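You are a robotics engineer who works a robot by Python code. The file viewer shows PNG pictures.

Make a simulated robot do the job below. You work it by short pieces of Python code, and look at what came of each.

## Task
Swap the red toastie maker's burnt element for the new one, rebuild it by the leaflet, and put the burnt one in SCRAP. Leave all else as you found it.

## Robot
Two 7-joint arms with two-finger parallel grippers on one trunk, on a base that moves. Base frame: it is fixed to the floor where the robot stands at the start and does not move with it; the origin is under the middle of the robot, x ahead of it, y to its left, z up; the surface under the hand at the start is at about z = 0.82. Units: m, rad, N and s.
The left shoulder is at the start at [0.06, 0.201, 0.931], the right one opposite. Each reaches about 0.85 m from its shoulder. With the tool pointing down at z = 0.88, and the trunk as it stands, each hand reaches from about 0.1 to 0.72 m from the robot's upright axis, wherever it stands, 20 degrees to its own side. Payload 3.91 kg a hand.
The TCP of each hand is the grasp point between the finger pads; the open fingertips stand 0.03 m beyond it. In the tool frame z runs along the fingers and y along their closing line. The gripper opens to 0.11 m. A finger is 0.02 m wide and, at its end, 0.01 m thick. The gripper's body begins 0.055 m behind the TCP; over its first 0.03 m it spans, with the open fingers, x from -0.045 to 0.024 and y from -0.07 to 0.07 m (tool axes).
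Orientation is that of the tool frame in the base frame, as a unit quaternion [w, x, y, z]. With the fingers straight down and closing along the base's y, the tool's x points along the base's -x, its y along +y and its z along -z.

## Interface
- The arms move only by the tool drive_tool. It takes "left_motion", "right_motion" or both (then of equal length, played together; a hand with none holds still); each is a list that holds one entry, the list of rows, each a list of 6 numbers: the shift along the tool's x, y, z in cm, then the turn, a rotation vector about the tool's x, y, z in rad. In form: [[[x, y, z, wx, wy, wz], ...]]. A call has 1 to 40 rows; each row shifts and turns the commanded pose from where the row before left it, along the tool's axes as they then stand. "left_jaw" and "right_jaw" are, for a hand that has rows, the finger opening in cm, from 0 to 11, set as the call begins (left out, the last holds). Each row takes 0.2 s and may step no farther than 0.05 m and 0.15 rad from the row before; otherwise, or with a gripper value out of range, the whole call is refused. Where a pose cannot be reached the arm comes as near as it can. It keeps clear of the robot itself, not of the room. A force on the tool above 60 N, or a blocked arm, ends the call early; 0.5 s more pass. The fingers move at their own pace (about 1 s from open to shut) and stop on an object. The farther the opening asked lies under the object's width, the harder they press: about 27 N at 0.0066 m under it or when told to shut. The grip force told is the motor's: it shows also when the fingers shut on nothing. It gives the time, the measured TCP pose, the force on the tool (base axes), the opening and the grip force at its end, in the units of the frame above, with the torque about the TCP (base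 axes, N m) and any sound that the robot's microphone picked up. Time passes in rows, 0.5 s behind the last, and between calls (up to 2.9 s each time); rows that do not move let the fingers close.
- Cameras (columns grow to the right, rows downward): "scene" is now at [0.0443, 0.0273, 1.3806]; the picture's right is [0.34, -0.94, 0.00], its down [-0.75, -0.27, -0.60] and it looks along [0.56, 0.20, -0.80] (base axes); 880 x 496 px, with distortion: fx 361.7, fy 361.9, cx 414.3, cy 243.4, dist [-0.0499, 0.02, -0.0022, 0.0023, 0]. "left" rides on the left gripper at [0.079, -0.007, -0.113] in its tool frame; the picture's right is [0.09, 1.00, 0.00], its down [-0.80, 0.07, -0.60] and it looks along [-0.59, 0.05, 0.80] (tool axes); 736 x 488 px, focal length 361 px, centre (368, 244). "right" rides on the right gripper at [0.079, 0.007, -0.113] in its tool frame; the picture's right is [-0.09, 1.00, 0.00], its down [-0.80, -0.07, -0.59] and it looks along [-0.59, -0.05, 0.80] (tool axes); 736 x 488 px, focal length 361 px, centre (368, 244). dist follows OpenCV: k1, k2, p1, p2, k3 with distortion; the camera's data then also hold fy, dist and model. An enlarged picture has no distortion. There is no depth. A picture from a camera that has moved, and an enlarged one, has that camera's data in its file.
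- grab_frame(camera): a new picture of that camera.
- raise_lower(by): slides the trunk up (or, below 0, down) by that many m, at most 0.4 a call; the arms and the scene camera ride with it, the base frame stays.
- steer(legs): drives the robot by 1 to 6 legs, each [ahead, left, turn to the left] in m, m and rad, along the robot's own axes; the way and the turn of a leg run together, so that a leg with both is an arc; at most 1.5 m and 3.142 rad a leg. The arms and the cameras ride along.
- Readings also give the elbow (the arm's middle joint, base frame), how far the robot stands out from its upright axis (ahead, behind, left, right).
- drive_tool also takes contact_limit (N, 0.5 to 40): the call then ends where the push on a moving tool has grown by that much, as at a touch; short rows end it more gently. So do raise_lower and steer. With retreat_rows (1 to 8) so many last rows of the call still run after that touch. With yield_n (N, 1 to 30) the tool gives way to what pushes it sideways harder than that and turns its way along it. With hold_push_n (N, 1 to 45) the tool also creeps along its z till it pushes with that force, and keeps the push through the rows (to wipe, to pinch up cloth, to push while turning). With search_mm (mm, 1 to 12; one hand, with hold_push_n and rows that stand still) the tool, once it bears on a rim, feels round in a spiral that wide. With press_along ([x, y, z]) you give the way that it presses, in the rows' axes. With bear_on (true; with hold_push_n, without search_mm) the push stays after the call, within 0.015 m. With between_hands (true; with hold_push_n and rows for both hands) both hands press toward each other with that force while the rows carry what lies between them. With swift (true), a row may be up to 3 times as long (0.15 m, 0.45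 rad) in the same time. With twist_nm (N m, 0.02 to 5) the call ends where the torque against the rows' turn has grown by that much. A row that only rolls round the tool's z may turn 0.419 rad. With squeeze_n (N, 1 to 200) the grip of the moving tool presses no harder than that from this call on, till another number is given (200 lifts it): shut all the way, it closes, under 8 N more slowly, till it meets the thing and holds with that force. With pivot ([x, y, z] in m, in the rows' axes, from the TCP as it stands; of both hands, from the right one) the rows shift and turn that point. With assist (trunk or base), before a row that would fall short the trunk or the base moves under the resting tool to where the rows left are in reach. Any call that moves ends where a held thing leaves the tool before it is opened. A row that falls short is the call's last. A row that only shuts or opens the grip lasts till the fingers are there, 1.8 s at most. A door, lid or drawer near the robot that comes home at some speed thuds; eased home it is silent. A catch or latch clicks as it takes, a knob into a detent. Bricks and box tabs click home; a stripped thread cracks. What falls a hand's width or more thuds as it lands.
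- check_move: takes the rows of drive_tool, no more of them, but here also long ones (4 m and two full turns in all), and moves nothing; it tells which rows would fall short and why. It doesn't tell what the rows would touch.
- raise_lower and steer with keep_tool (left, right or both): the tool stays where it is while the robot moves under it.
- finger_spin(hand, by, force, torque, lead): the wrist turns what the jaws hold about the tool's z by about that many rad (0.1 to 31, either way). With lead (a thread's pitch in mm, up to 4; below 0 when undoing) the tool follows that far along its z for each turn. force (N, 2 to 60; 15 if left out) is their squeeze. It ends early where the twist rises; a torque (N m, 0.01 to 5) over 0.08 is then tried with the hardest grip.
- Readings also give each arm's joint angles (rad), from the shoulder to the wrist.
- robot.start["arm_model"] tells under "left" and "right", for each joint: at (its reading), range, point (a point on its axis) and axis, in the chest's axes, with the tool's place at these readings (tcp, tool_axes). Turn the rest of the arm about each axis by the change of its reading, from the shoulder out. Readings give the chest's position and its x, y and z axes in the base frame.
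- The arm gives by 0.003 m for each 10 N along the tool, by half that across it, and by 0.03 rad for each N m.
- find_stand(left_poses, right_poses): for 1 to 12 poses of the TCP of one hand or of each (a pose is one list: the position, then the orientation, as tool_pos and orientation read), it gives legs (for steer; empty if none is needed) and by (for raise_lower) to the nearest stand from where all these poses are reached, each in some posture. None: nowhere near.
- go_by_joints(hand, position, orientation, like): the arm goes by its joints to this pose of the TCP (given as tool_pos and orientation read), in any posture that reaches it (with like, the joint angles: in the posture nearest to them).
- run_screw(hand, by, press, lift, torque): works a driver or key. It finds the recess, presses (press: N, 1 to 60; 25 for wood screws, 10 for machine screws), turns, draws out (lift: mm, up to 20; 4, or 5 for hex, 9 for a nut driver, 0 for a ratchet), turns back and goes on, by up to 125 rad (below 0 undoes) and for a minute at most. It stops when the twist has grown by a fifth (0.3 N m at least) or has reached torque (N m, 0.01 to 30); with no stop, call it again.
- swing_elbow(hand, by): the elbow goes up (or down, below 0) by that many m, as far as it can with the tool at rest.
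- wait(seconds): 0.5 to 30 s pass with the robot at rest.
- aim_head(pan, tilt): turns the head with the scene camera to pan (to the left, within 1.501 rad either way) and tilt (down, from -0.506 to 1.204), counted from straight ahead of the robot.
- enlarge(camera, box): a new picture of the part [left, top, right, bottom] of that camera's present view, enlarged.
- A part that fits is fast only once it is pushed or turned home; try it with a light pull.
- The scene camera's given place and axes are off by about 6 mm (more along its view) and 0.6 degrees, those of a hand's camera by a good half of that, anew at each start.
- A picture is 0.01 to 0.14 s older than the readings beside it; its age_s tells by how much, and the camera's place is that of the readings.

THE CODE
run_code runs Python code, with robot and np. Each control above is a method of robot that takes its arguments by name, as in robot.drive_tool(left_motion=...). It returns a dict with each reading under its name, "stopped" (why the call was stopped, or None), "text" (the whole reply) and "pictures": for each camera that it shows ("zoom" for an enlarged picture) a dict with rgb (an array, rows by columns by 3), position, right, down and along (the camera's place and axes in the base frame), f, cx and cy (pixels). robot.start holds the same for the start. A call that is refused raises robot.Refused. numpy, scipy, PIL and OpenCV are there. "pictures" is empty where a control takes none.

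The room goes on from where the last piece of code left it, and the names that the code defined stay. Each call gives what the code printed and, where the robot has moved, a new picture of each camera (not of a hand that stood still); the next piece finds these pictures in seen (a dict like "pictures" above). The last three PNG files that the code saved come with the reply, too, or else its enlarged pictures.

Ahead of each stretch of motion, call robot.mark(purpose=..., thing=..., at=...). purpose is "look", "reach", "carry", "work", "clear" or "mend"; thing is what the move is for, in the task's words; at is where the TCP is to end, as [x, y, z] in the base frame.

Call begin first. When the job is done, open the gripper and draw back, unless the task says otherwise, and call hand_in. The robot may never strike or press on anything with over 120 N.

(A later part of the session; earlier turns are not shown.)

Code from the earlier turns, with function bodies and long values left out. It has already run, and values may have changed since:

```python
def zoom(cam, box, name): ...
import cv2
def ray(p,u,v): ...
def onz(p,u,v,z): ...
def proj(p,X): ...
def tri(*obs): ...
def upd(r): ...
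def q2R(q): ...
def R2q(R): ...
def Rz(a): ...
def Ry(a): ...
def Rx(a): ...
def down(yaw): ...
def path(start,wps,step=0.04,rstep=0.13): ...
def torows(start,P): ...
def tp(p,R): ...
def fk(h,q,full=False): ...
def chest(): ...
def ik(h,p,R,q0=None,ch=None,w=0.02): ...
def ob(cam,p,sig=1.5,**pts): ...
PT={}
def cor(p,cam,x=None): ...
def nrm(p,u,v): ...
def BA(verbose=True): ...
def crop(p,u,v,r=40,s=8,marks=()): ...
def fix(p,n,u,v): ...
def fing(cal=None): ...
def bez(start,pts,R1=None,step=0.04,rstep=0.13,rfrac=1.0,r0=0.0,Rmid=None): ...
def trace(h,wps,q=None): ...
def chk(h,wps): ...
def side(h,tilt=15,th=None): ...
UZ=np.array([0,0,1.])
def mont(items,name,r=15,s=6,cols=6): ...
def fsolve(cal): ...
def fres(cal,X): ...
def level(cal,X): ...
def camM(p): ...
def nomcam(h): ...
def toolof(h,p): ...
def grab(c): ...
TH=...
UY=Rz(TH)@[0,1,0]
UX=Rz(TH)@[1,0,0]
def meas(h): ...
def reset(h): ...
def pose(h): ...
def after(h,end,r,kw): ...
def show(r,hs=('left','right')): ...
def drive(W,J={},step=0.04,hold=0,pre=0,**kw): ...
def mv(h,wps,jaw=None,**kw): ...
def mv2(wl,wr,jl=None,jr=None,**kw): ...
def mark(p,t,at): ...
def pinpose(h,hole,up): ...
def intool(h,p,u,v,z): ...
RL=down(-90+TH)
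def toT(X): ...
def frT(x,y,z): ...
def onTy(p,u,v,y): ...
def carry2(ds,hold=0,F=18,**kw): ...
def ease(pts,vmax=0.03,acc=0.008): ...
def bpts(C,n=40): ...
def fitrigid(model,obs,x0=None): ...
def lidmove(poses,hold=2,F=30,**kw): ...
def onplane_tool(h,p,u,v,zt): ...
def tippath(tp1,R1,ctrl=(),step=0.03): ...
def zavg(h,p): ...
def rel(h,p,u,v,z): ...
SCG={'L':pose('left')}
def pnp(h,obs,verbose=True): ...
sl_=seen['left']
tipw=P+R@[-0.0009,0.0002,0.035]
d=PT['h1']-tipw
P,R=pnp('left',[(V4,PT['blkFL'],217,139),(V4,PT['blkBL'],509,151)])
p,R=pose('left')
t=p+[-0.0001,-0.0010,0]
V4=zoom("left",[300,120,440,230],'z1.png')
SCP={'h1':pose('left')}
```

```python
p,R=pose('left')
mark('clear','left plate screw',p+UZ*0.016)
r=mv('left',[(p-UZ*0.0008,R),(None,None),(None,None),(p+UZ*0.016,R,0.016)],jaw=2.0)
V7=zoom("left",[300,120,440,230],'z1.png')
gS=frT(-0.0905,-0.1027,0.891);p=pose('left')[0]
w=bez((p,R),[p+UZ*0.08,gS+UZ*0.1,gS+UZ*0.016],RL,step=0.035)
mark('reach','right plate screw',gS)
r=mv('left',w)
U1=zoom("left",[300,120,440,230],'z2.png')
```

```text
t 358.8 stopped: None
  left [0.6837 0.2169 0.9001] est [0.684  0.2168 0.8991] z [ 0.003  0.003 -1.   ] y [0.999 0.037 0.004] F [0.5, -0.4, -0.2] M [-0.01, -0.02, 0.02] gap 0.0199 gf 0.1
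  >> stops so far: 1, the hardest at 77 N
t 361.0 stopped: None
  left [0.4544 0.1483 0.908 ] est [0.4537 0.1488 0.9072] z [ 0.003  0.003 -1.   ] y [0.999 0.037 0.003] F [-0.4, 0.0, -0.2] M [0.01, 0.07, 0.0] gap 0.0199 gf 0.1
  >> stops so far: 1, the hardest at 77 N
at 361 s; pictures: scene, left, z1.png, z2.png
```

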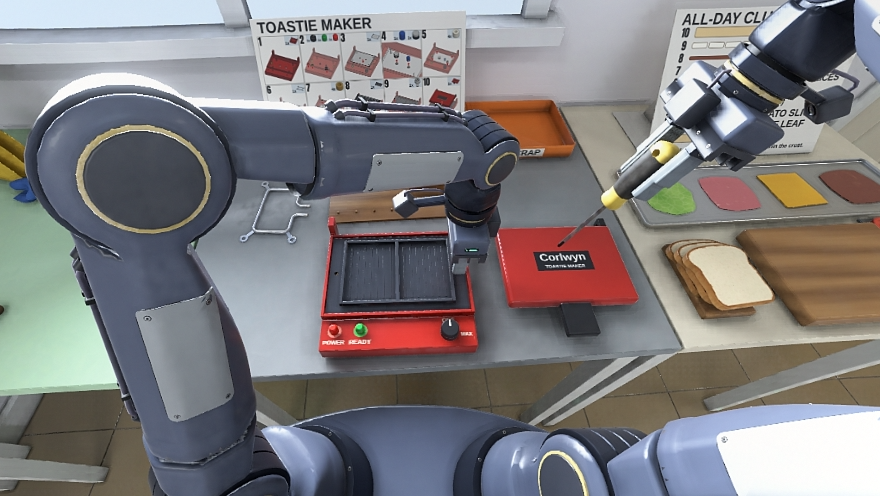

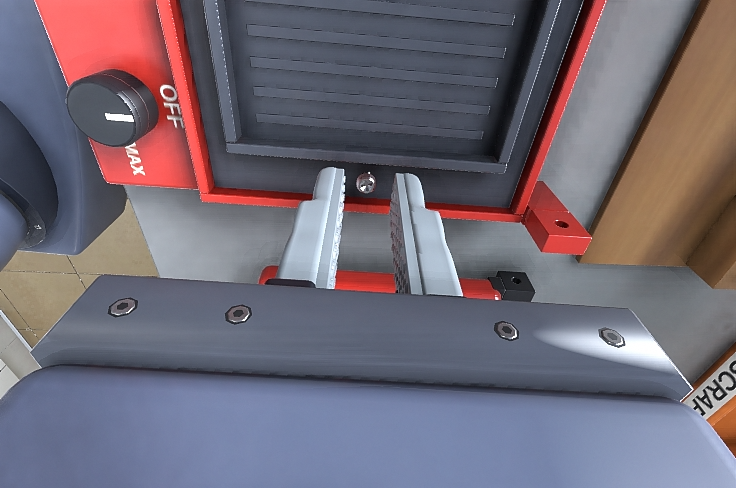

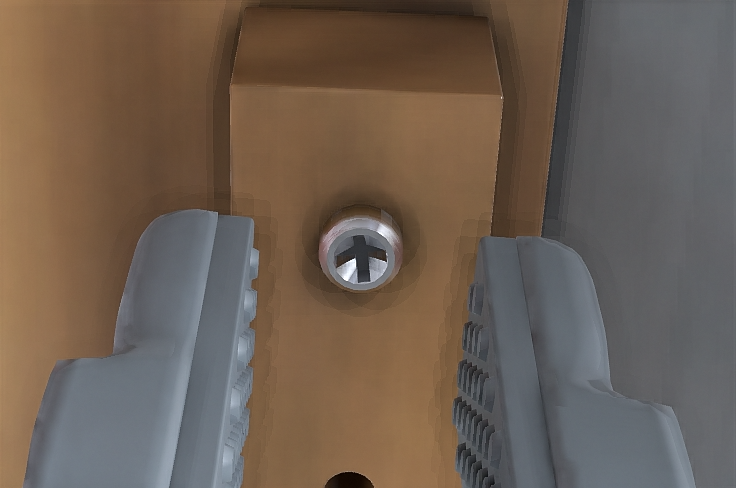

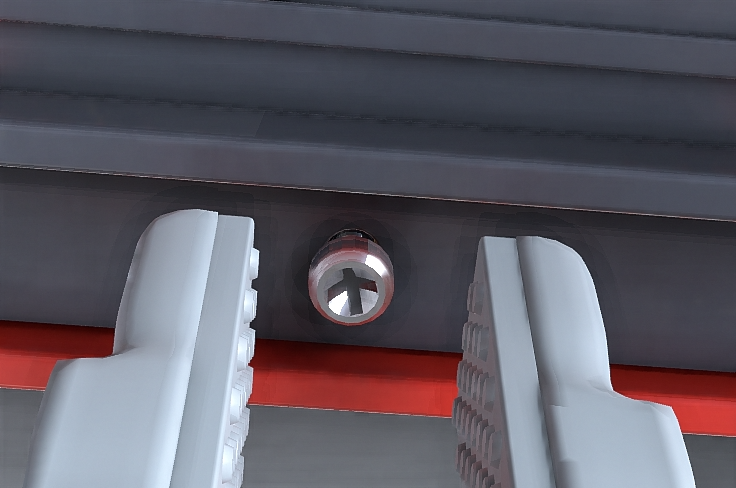

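```python
d=rel('left',U1,352,292,0.868);print(d,RL.T@d)
print('wall',RL.T@rel('left',U1,352,346,0.866),'frame',RL.T@rel('left',U1,352,191,0.874))
p,R=pose('left');t=p+d+UZ*(0.0289-0.0058)+UX*0.0005
r=mv('left',[(t+UZ*0.009,R,0.009),(t,R,0.004)],contact_limit=4)
U3=zoom("left",[300,120,440,230],'z1.png')
```

```text
[-0.0003 -0.0023 -0.0394] [-0.0023 -0.0004  0.0394]
wall [-0.0099  0.0002  0.0414] frame [ 0.0116 -0.0015  0.0334]
t 362.3 stopped: None
  left [0.453  0.1467 0.8905] est [0.4537 0.1465 0.8908] z [ 0.002  0.003 -1.   ] y [0.999 0.037 0.002] F [0.1, -0.2, 0.9] M [0.0, -0.02, -0.03] gap 0.0199 gf 0.0
  >> stops so far: 1, the hardest at 77 N
at 362 s; pictures: scene, left, z1.png
```

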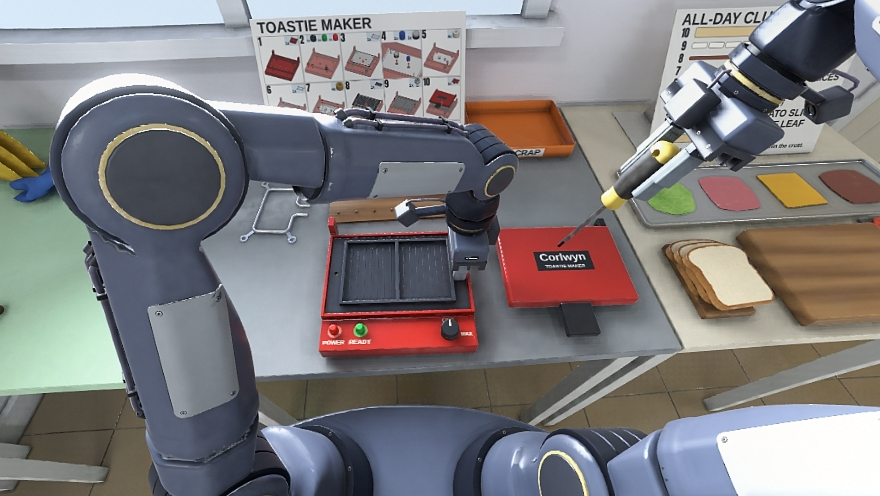

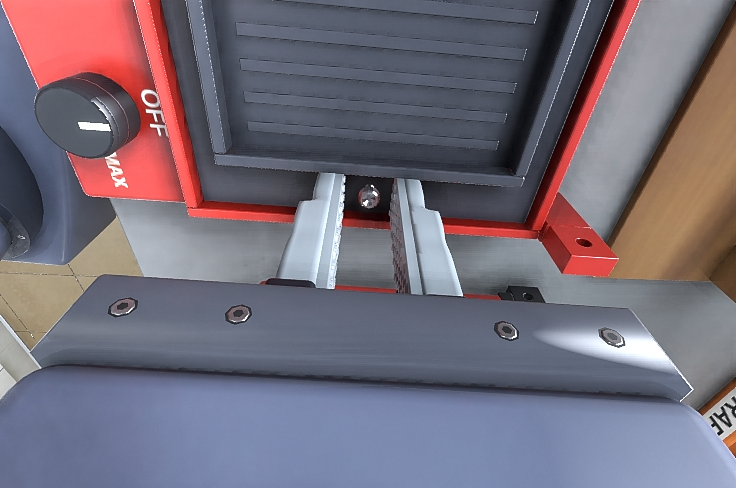

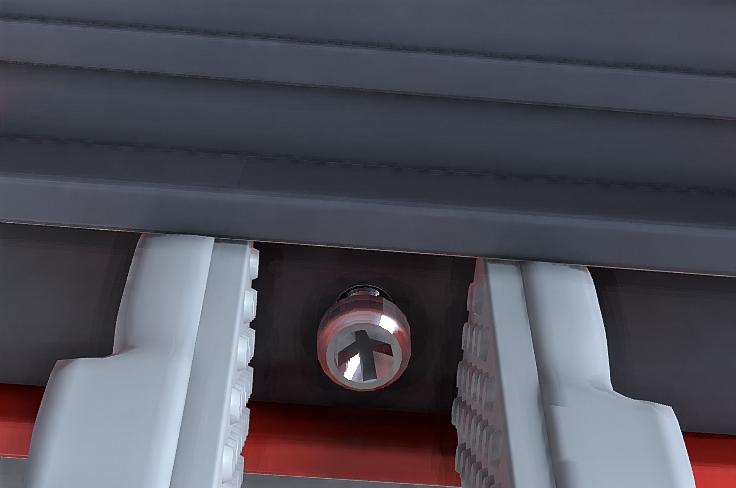

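```python
p,R=pose('left');t=p+R@[0,0.0005,0]
r=mv('left',[(t,R)],jaw=0,hold=4)
SCG['R']=pose('left');U4R=zoom("left",[300,120,440,230],'a.png')
mark('carry','right plate screw',SCP['h1'][0]+PT['h2']-PT['h1'])
r=mv('left',[(t+UZ*0.006,R,0.002),(t+UZ*0.016,R,0.005)],contact_limit=6)
U5R=zoom("left",[300,120,440,230],'z1.png')
if not r['stopped']:
    p,R=pose('left');t=SCP['h1'][0]+PT['h2']-PT['h1']+UZ*0.008
    r=mv('left',bez((p,R),[p+UZ*0.08,t+UZ*0.09,t+UZ*0.006],R,step=0.035)+[(t,R)])
    V1=zoom("left",[300,120,440,230],'z2.png');V1b=zoom("left",[300,60,440,170],'z3.png')
```

```text
t 363.9 stopped: None
  left [0.4533 0.1465 0.8899] est [0.454  0.1466 0.8907] z [ 0.001  0.003 -1.   ] y [0.999 0.038 0.001] F [0.5, 0.4, 0.8] M [0.0, 0.02, -0.02] gap 0.0077 gf 27.3
  >> left_mean force: [-0.06, -0.07, -0.09]
  >> right_mean force: [0.05, 0.25, -1.06]
  >> stops so far: 1, the hardest at 77 N
t 365.5 stopped: None
  left [0.455  0.1449 0.907 ] est [0.4543 0.1463 0.9069] z [ 0.001  0.003 -1.   ] y [0.999 0.036 0.002] F [-0.3, 0.4, -0.7] M [0.04, -0.02, -0.01] gap 0.0077 gf 26.7
  >> stops so far: 1, the hardest at 77 N
t 368.0 stopped: None
  left [0.6846 0.186  0.8896] est [0.6861 0.1849 0.8904] z [ 0.001  0.004 -1.   ] y [0.999 0.038 0.001] F [-0.6, 0.0, 0.2] M [0.03, 0.01, 0.0] gap 0.0077 gf 27.2
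  >> stops so far: 1, the hardest at 77 N
at 368 s; pictures: scene, left, z1.png, z2.png, z3.png
```

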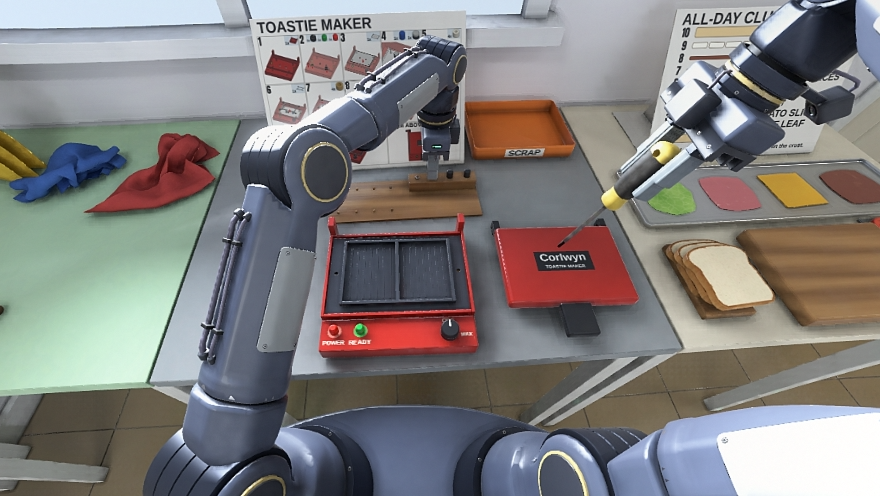

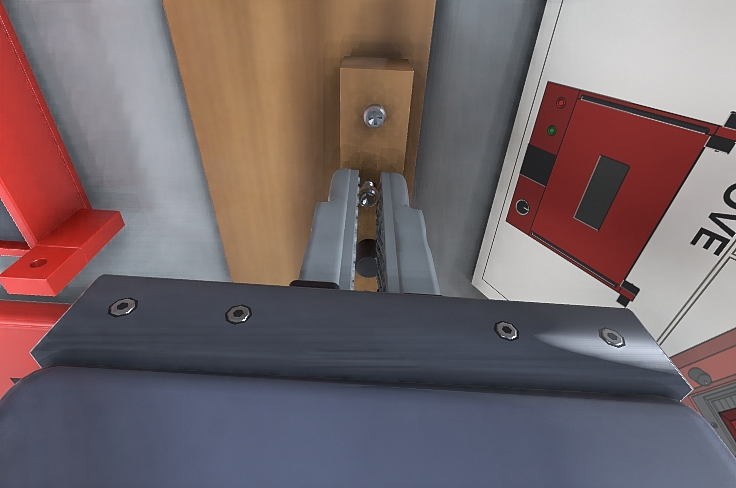

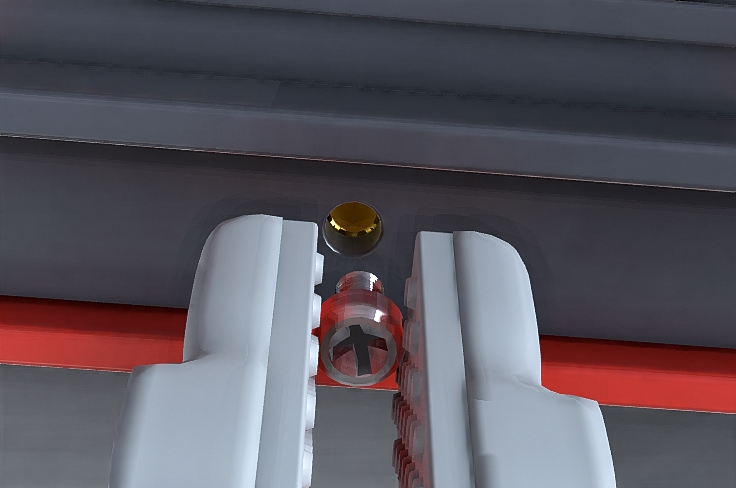

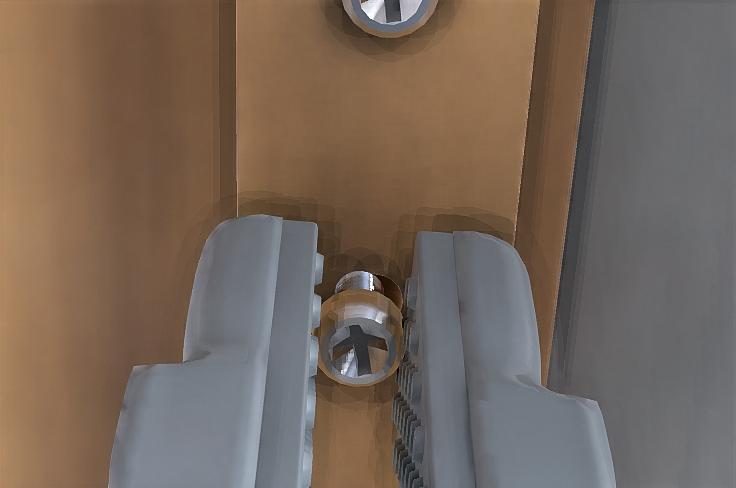

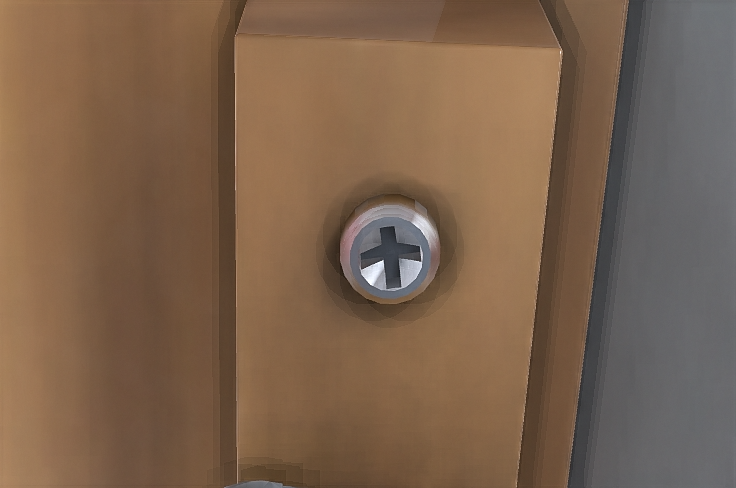

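```python
P,R=pnp('left',[(V1b,PT['blkFL'],235,34),(V1b,PT['blkBL'],562,49),(V1b,PT['h1']+UZ*0.0043,390,258),(V1,PT['h2'],375,300)])
so=onplane_tool('left',V1,360,293,0.034);print(so,onplane_tool('left',V1,360,352,0.0222))
d=PT['h2']-(P+R@so);print(d)
p,R=pose('left');t=p+[d[0],d[1],0]
r=mv('left',[(t,R),(t-UZ*0.001,R)])
V1=zoom("left",[300,120,440,230],'z2.png');V1b=zoom("left",[300,60,440,170],'z3.png')
```

```text
pnp res [ 0.39 -0.42  0.04  0.04 -0.05  0.67 -0.58 -0.18] dx [-1.7  0.4 -0.2  0.4  0.1 -2.7] true-est [-3.   1.2 -1. ]
[0.0003 0.0001 0.034 ] [0.0002 0.0002 0.0222]
[ 0.0012 -0.0021 -0.0031]
t 369.1 stopped: None
  left [0.6868 0.1838 0.888 ] est [0.6873 0.183  0.8893] z [ 0.001  0.003 -1.   ] y [0.999 0.037 0.002] F [0.0, -0.3, 0.7] M [0.01, -0.01, 0.01] gap 0.0077 gf 27.1
  >> stops so far: 1, the hardest at 77 N
at 369 s; pictures: scene, z2.png, z3.png
```

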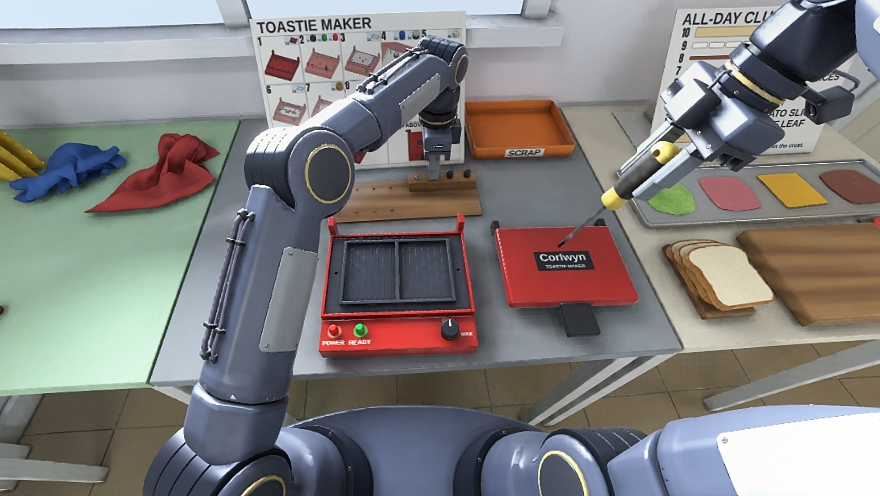

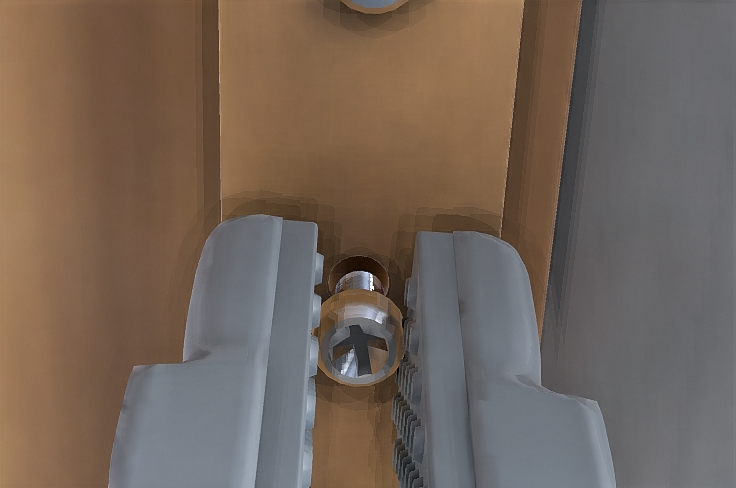

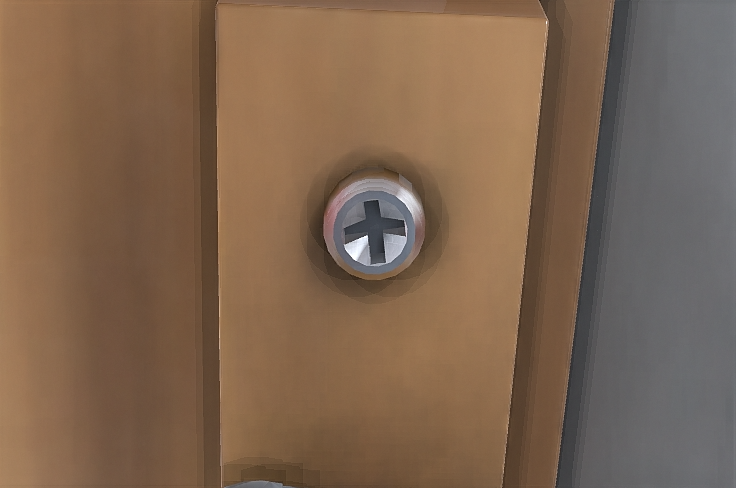

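```python
p,R=pose('left')
r=mv('left',[(p-UZ*0.006,R,0.002)],contact_limit=3)
assert not r['stopped']
SCP['h2']=pose('left');p,R=pose('left')
mark('clear','right plate screw',p+UZ*0.016)
r=mv('left',[(p-UZ*0.0005,R),(None,None),(None,None),(p+UZ*0.016,R,0.016)],jaw=2.0)
V8=zoom("left",[300,120,440,230],'z1.png')
gP=frT(-0.0915,0,0.893);RP=down(TH);p=pose('left')[0]
w=bez((p,R),[p+UZ*0.08,gP+UZ*0.11,gP+UZ*0.022],RP,step=0.035,r0=0.1,rfrac=0.92)
mark('reach','grill plate',gP)
r=mv('left',w,jaw=2.6)
W1=zoom("left",[250,0,490,280],'z2.png')
```

```text
t 370.1 stopped: None
  left [0.6869 0.1841 0.8828] est [0.6872 0.1831 0.8832] z [ 0.001  0.002 -1.   ] y [0.999 0.037 0.001] F [-0.7, 0.0, 0.3] M [-0.02, 0.01, 0.0] gap 0.0077 gf 27.2
  >> stops so far: 1, the hardest at 77 N
t 372.0 stopped: None
  left [0.6866 0.1844 0.899 ] est [0.6872 0.1833 0.8992] z [ 0.     0.004 -1.   ] y [0.999 0.037 0.   ] F [-0.7, -0.3, -0.6] M [0.03, 0.02, -0.01] gap 0.0199 gf 0.0
  >> stops so far: 1, the hardest at 77 N
t 375.3 stopped: None
  left [0.449  0.2518 0.9142] est [0.4485 0.2516 0.9149] z [ 0.001  0.002 -1.   ] y [-0.039  0.999  0.002] F [-0.2, 0.5, -0.5] M [0.01, 0.0, 0.01] gap 0.0256 gf 0.1
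  >> stops so far: 1, the hardest at 77 N
at 375 s; pictures: scene, left, z1.png, z2.png
```

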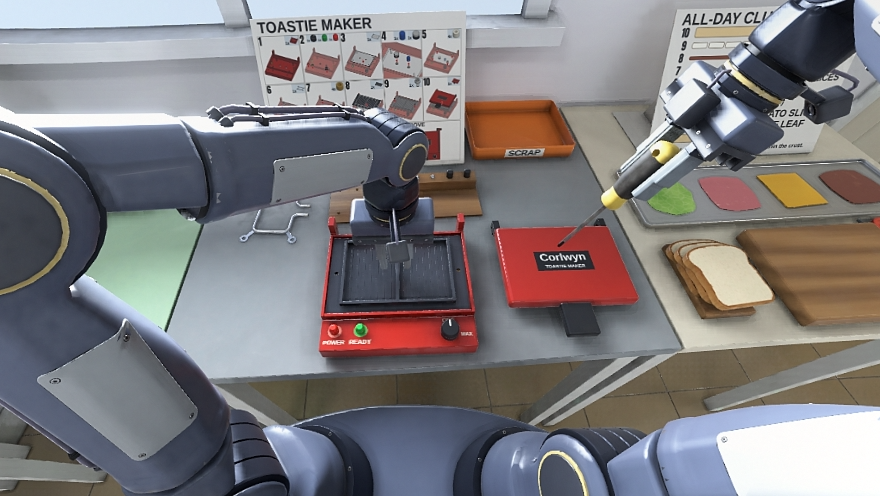

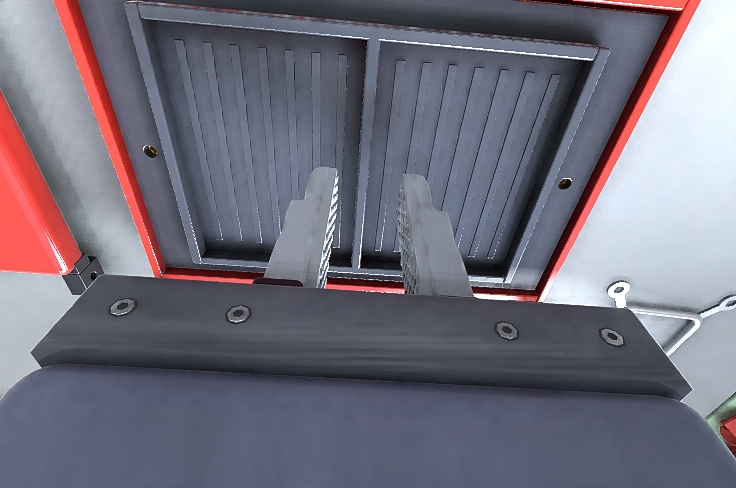

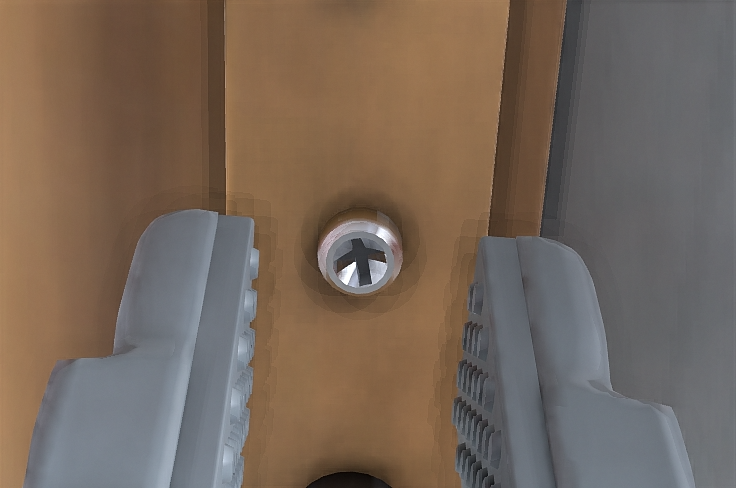

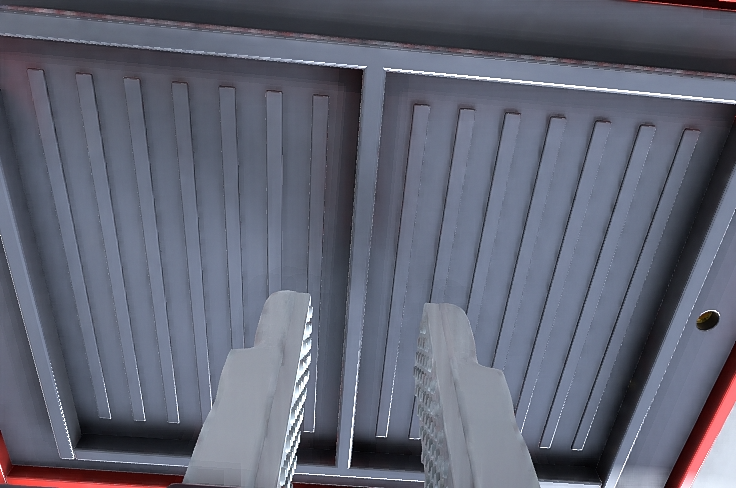

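```python
sl_=seen['left'];HL=frT(-0.0906,0.1024,0.8597);HR=frT(-0.0906,-0.1028,0.8597)
P,R=pnp('left',[(sl_,HR,151,151),(sl_,HL,565,183)])
d=(HL+HR)/2+UZ*0.0315-P;print(d,toT(P))
print('frame corners',[toT(onz(cor(sl_,'left'),u,v,z)+P-toolof('left',sl_)[0]) for z in(0.869,) for u,v in((124,0),(611,48),(193,264),(514,285))])
p,R=pose('left');t=p+d
r=mv('left',[(t+UZ*0.008,R,0.015),(t,R,0.004)],contact_limit=4)
r=mv('left',[],jaw=0,hold=1)
PLGRIP=pose('left');PL0=grab('left')
mark('carry','grill plate',t+UZ*0.035)
r=mv('left',[(t+UZ*0.012,R,0.003),(t+UZ*0.04,R,0.006)],contact_limit=12,hold=2)
```

```text
pnp res [ 0.03 -0.1   0.02  0.11] dx [-0.4  1.6  0.6  1.7  0.1 -2.2] true-est [ 0.3  1.7 -0.6]
[ 0.0005 -0.0019 -0.0231] [-0.091   0.0017  0.9143]
frame corners [array([-0.1522, -0.0913,  0.8696]), array([-0.1525,  0.0899,  0.8696]), array([-0.0284, -0.0917,  0.8696]), array([-0.0287,  0.0932,  0.8696])]
t 376.8 stopped: None
  left [0.4483 0.251  0.8932] est [0.4489 0.2498 0.892 ] z [ 0.001  0.004 -1.   ] y [-0.038  0.999  0.004] F [-1.1, 0.4, 0.4] M [0.0, 0.0, -0.04] gap 0.0256 gf 0.0
  >> stops so far: 1, the hardest at 77 N
t 377.5 stopped: None
  left [0.4481 0.2491 0.8929] est [0.4488 0.2497 0.8921] z [ 0.     0.003 -1.   ] y [-0.043  0.999  0.003] F [-0.6, 0.2, 0.0] M [-0.01, -0.01, -0.08] gap 0.0047 gf 26.3
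  >> left_mean force: [0.07, 0.19, 0.08]
  >> right_mean force: [-0.03, -0.16, -0.62]
  >> stops so far: 1, the hardest at 77 N
t 380.0 stopped: None
  left [0.4485 0.2512 0.9306] est [0.449  0.2497 0.9318] z [ 0.001  0.004 -1.   ] y [-0.046  0.999  0.004] F [-0.1, 0.1, -4.6] M [0.02, 0.0, 0.0] gap 0.0047 gf 26.7
  >> left_mean force: [-0.41, -0.15, -3.75]
  >> right_mean force: [0.03, -0.04, -0.79]
  >> stops so far: 1, the hardest at 77 N
at 380 s; pictures: scene, left
```

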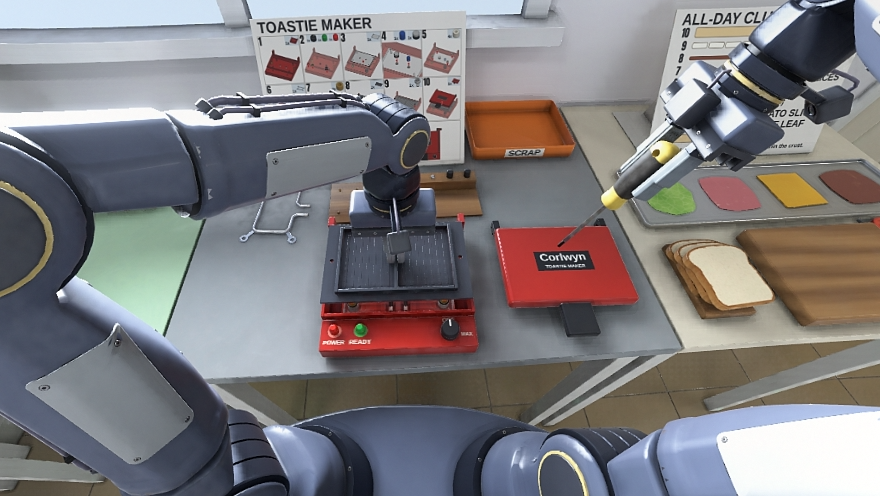

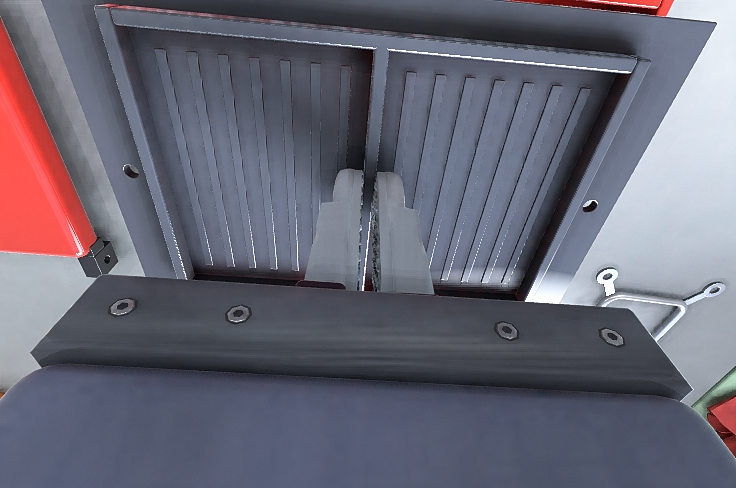

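```python
PL1=grab('left')
p,R=pose('left');t=np.array([0.412,0.503,0.875]);m=np.array([0.42,0.46,0.937])
P=ease(list(bpts([p,p+[0,0.03,0.006],m]))+list(bpts([m,[0.412,0.503,0.937],t]))[1:],0.03,0.008)[1:]
mark('carry','grill plate',[0.412,0.503,0.858])
r=mv('left',[(q,R) for q in P])
r=mv('left',[(t-UZ*0.021,R,0.004)],contact_limit=3.5)
X1=zoom("scene",[305,215,495,335],'z1.png')
```

```text
t 383.7 stopped: None
  left [0.4115 0.503  0.8736] est [0.412 0.503 0.875] z [-0.002  0.001 -1.   ] y [-0.043  0.999  0.001] F [0.2, -0.6, -3.7] M [-0.01, 0.01, 0.0] gap 0.0047 gf 27.1
  >> stops so far: 1, the hardest at 77 N
t 385.4 stopped: stopped in row 6 (left hand): the force on the tool changed by as much as was asked; the commanded pose now lies on the row's line, as far along as the tool got
  left [0.4113 0.5023 0.8584] est [0.4113 0.5023 0.8584] z [-0.002  0.001 -1.   ] y [-0.043  0.999  0.002] F [-0.2, -0.3, -4.2] M [0.02, 0.05, 0.01] gap 0.0047 gf 26.7
  >> stops so far: 1, the hardest at 77 N
  >> stopped in row 6 (left hand): the force on the tool changed by as much as was asked; the commanded pose now lies on the row's line, as far along as the tool got
at 385 s; pictures: scene, left, z1.png
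```

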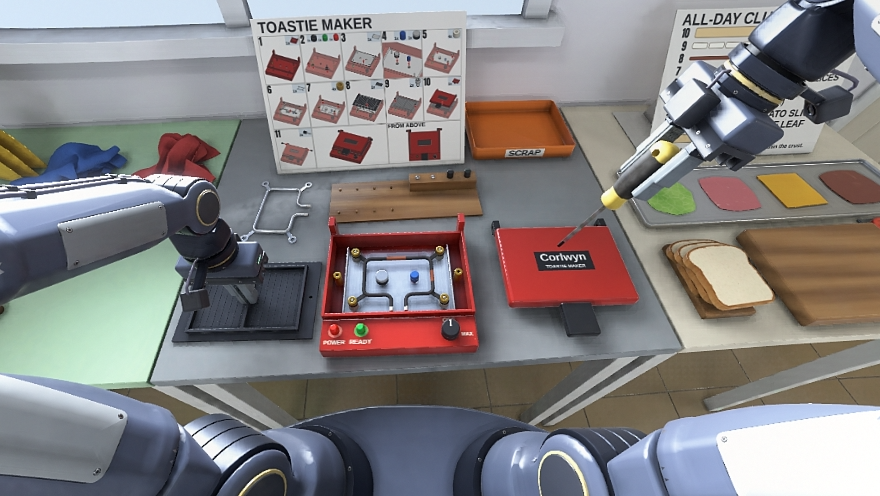

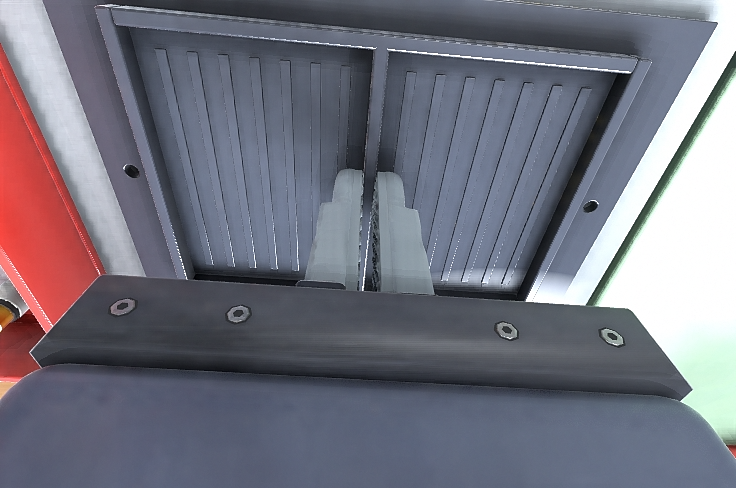

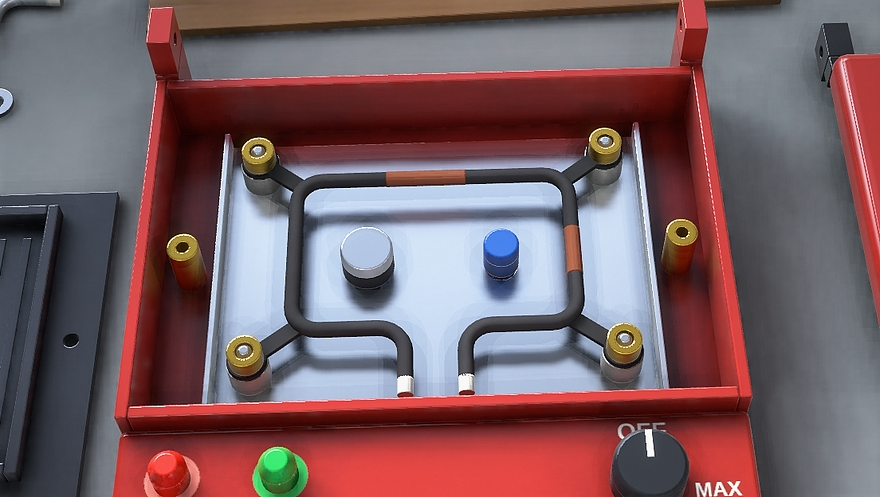

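```python
X2=zoom("scene",[328,240,400,315],'z1.png');X3=zoom("scene",[398,238,470,313],'z2.png');X4=zoom("right",[290,120,470,230],'z3.png')
```

```text
at 385 s; pictures: z1.png, z2.png, z3.png
```

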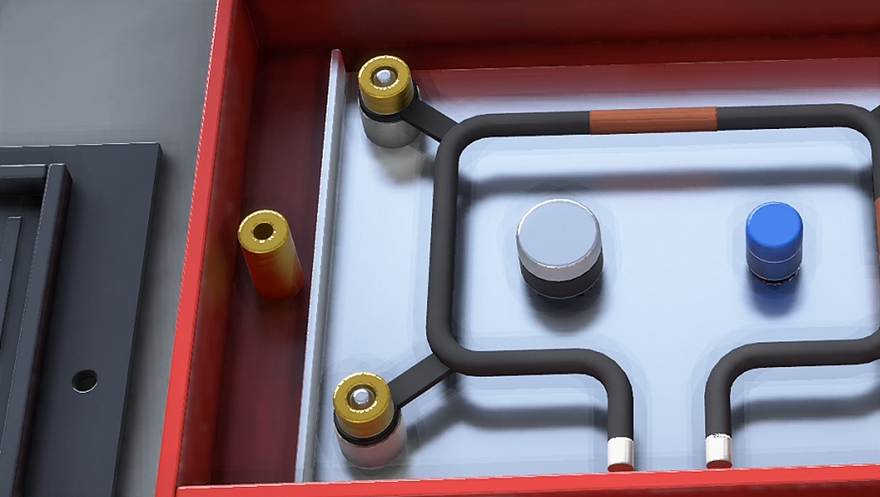

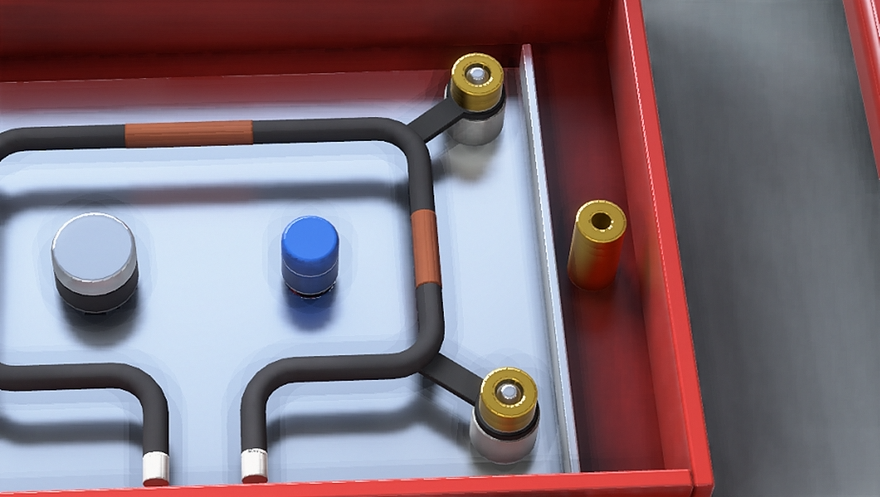

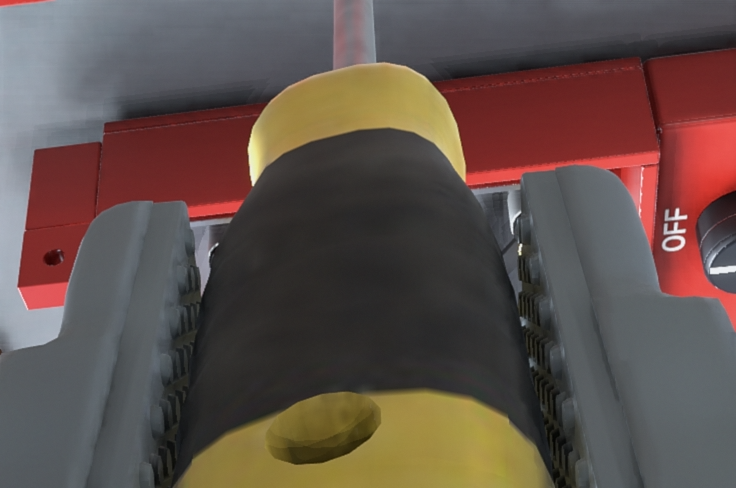

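```python
x2,x3=cor(X2,'scene'),cor(X3,'scene')
print('boss',toT(onz(x2,263,230,.8557)),toT(onz(x3,600,220,.8557)))
for n,p_,uv in(('BL',x2,(385,76)),('FL',x2,(362,397)),('BR',x3,(477,74)),('FR',x3,(509,392))):print(n,toT(onz(p_,*uv,.8555)))
print('dia',np.linalg.norm(onz(x2,333,397,.8555)-onz(x2,392,397,.8555)))
print('new el',np.linalg.norm(PT['e1']-PT['e3']),np.linalg.norm(PT['e2']-PT['e4']),np.linalg.norm(PT['e1']-PT['e2']),np.linalg.norm(PT['e3']-PT['e4']))
print('tube',toT(onz(x2,655,120,.8465)),toT(onz(x2,443,240,.8465)),toT(onz(x3,425,246,.8465)),toT(onz(x2,520,361,.8465)),toT(onz(x2,621,468,.8465)))
print('thermo',toT(onz(x2,559,233,.85)),toT(onz(x3,310,238,.85)),'lip',toT(onz(x2,336,50,.845)),toT(onz(x3,527,45,.845)))
```

```text
boss [-0.0909  0.1025  0.8557] [-0.0905 -0.1027  0.8557]
BL [-0.0436  0.0744  0.8555]
FL [-0.1393  0.0741  0.8555]
BR [-0.0433 -0.0747  0.8555]
FR [-0.1389 -0.0752  0.8555]
dia 0.014373354676342062
new el 0.15022880767470387 0.14967225708258916 0.09579542911626934 0.09548128697645797
tube [-0.054   0.0025  0.8465] [-0.0898  0.0577  0.8465] [-0.0912 -0.0581  0.8465] [-0.1258  0.0368  0.8465] [-0.156   0.0114  0.8465]
thermo [-0.0908  0.0274  0.85  ] [-0.0899 -0.0282  0.85  ] lip [-0.0269  0.0902  0.845 ] [-0.0265 -0.0905  0.845 ]
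at 385 s; pictures: none, as the robot has not moved
```

```python
p,R=pose('left');PLPARK=(p-UZ*0.0007,R)
POST={'BL':frT(-0.0430,0.0747,0.8555),'FL':frT(-0.1388,0.0747,0.8555),'BR':frT(-0.0430,-0.0751,0.8555),'FR':frT(-0.1388,-0.0751,0.8555)}
mark('clear','grill plate',p+UZ*0.03)
r=mv('left',[(p-UZ*0.0008,R),(None,None),(None,None),(p+UZ*0.025,R,0.025)],jaw=2.4)
p=pose('left')[0];t=POST['BL']+UZ*0.037-UY*0.001
mark('reach','brass collar',POST['BL']+UZ*0.023)
r=mv('left',bez((p,R),[p+UZ*0.07,t+UZ*0.07,t],RP,step=0.035))
Y1=zoom("left",[280,110,460,250],'z1.png')
```

```text
t 387.3 stopped: None
  left [0.4115 0.5034 0.884 ] est [0.4114 0.5029 0.8837] z [-0.002  0.001 -1.   ] y [-0.043  0.999  0.001] F [-0.9, 0.3, -0.5] M [-0.01, -0.01, 0.0] gap 0.0237 gf 0.1
  >> stops so far: 1, the hardest at 77 N
t 389.2 stopped: None
  left [0.4937 0.3265 0.8939] est [0.4939 0.3269 0.893 ] z [ 0.002 -0.002 -1.   ] y [-0.039  0.999 -0.002] F [-0.1, 0.1, -0.6] M [-0.02, -0.04, 0.01] gap 0.0237 gf 0.0
  >> stops so far: 1, the hardest at 77 N
at 389 s; pictures: scene, left, z1.png
```

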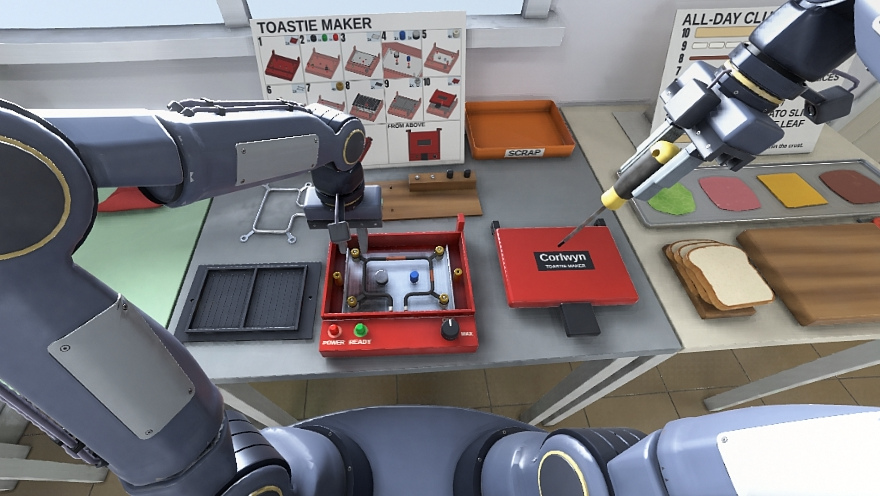

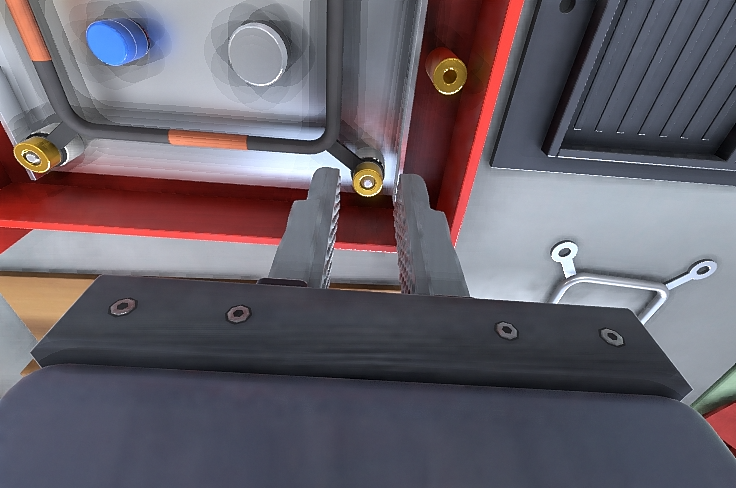

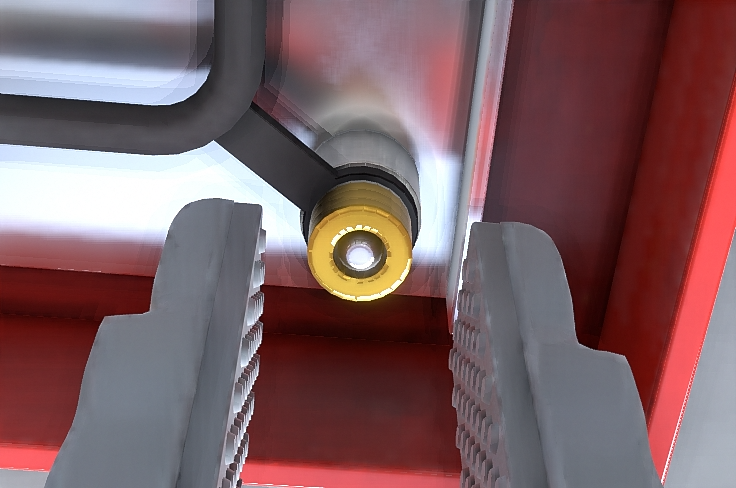

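```python
sl_=seen['left'];Y1b=zoom("left",[0,20,160,200],'z1.png');Y1c=zoom("left",[400,30,500,110],'z2.png')
y1=cor(Y1,'left')
print('BL',[toT(x) if i==0 else x for i,x in enumerate(tri((y1,360,255),(x2,385,76)))])
print('boss',toT(tri((cor(sl_,'left'),450,76),(x2,263,230))[0]))
print('BR',toT(tri((cor(sl_,'left'),32,157),(x3,477,74))[0]))
print('lipR',toT(tri((cor(sl_,'left'),32,180),(x3,527,45))[0]),tri((cor(sl_,'left'),32,180),(x3,527,45))[1])
```

```text
BL [array([-0.0434,  0.0736,  0.8561]), [0.0009, 0.0009]]
boss [-0.0902  0.1018  0.8543]
BR [-0.0428 -0.0748  0.8556]
lipR [-0.0251 -0.0908  0.8446] [0.0009, 0.0009]
at 389 s; pictures: z1.png, z2.png
```

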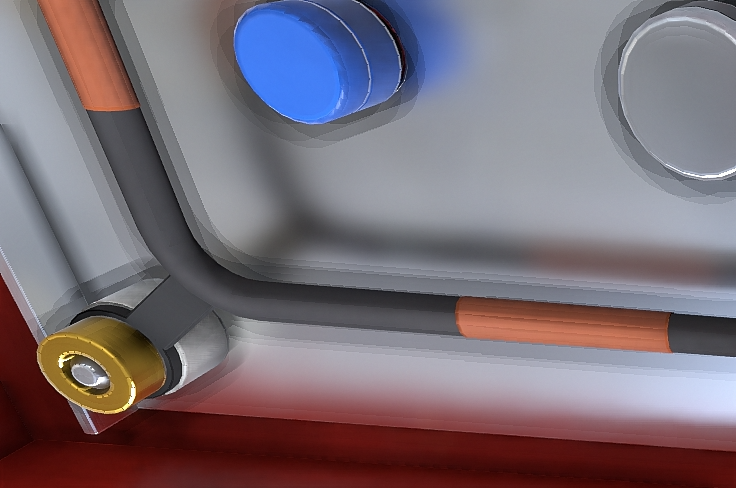

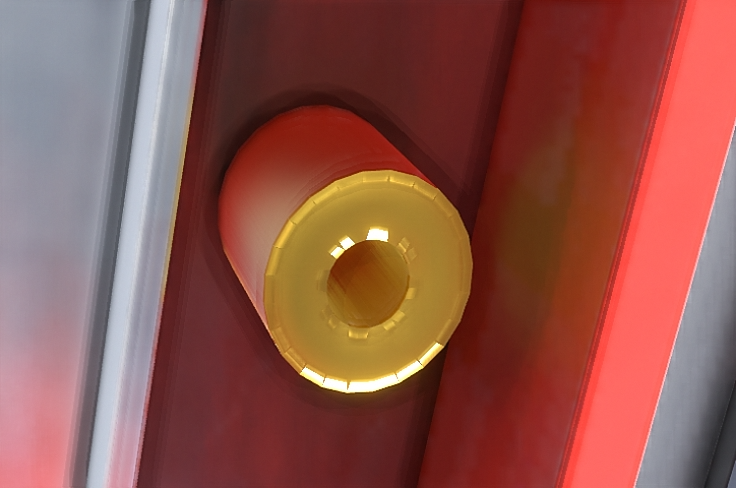

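```python
CB=[280,110,460,250]
def brass(p,guess,rad=70):
    hsv=cv2.cvtColor(p['rgb'],cv2.COLOR_RGB2HSV)
    m=((hsv[...,0]>=15)&(hsv[...,0]<=35)&(hsv[...,1]>95)&(hsv[...,2]>70)).astype(np.uint8)
    yy,xx=np.mgrid[:m.shape[0],:m.shape[1]];m[(xx-guess[0])**2+(yy-guess[1])**2>(rad*1.5)**2]=0
    m=cv2.morphologyEx(m,cv2.MORPH_CLOSE,np.ones((5,5),np.uint8));n,l,st,ce=cv2.connectedComponentsWithStats(m)
    k=1+np.argmax(st[1:,4]);x,y,w,h_,_=st[k];a=w/2
    return x+a-0.5,y+h_-0.5-a*0.905,w
print(brass(Y1,(360,255)))
def grip_collar(uv,ztop,Yp,dz=0.0228):
    d=rel('left',Yp,*uv,ztop);print('offset',d)
    assert np.linalg.norm(d[:2])<0.005
    p,R=pose('left');t=p+d+UZ*dz
    r=mv('left',[(t+UZ*0.007,R,0.009),(t,R,0.004)],contact_limit=4)
    assert not r['stopped']
    r=mv('left',[],jaw=0,hold=1);return r
COLG={};COLP={}
r=grip_collar((360,255),0.8555,Y1);COLG['BL']=pose('left');Y2=zoom("left",CB,'z1.png')
p,R=pose('left');mark('carry','brass collar',PT['p1']+UZ*0.026)
r=mv('left',[(p+UZ*0.006,R,0.002),(p+UZ*0.016,R,0.005)],contact_limit=15)
Y3=zoom("left",CB,'z2.png')
```

```text
(np.float64(359.5), np.float64(256.53499999999997), np.int32(106))
offset [ 0.0002 -0.0002 -0.0377]
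t 390.2 stopped: None
  left [0.4938 0.3267 0.8796] est [0.4941 0.3267 0.8784] z [ 0.004 -0.003 -1.   ] y [-0.036  0.999 -0.003] F [0.1, 0.0, -0.7] M [0.0, 0.01, -0.02] gap 0.0237 gf 0.1
  >> stops so far: 1, the hardest at 77 N
t 391.0 stopped: None
  left [0.4943 0.327  0.8805] est [0.4941 0.3268 0.8789] z [ 0.004 -0.003 -1.   ] y [-0.037  0.999 -0.003] F [-0.3, 0.3, -0.6] M [0.04, 0.0, 0.01] gap 0.0128 gf 27.0
  >> left_mean force: [-0.25, 0.15, -0.07]
  >> right_mean force: [-0.05, -0.05, -0.78]
  >> stops so far: 1, the hardest at 77 N
t 392.5 stopped: None
  left [0.4932 0.3258 0.8949] est [0.494  0.3266 0.8949] z [-0.001 -0.004 -1.   ] y [-0.037  0.999 -0.004] F [-0.4, -0.6, -0.3] M [0.02, 0.01, -0.02] gap 0.0128 gf 27.1
  >> stops so far: 1, the hardest at 77 N
at 393 s; pictures: scene, left, z1.png, z2.png
```

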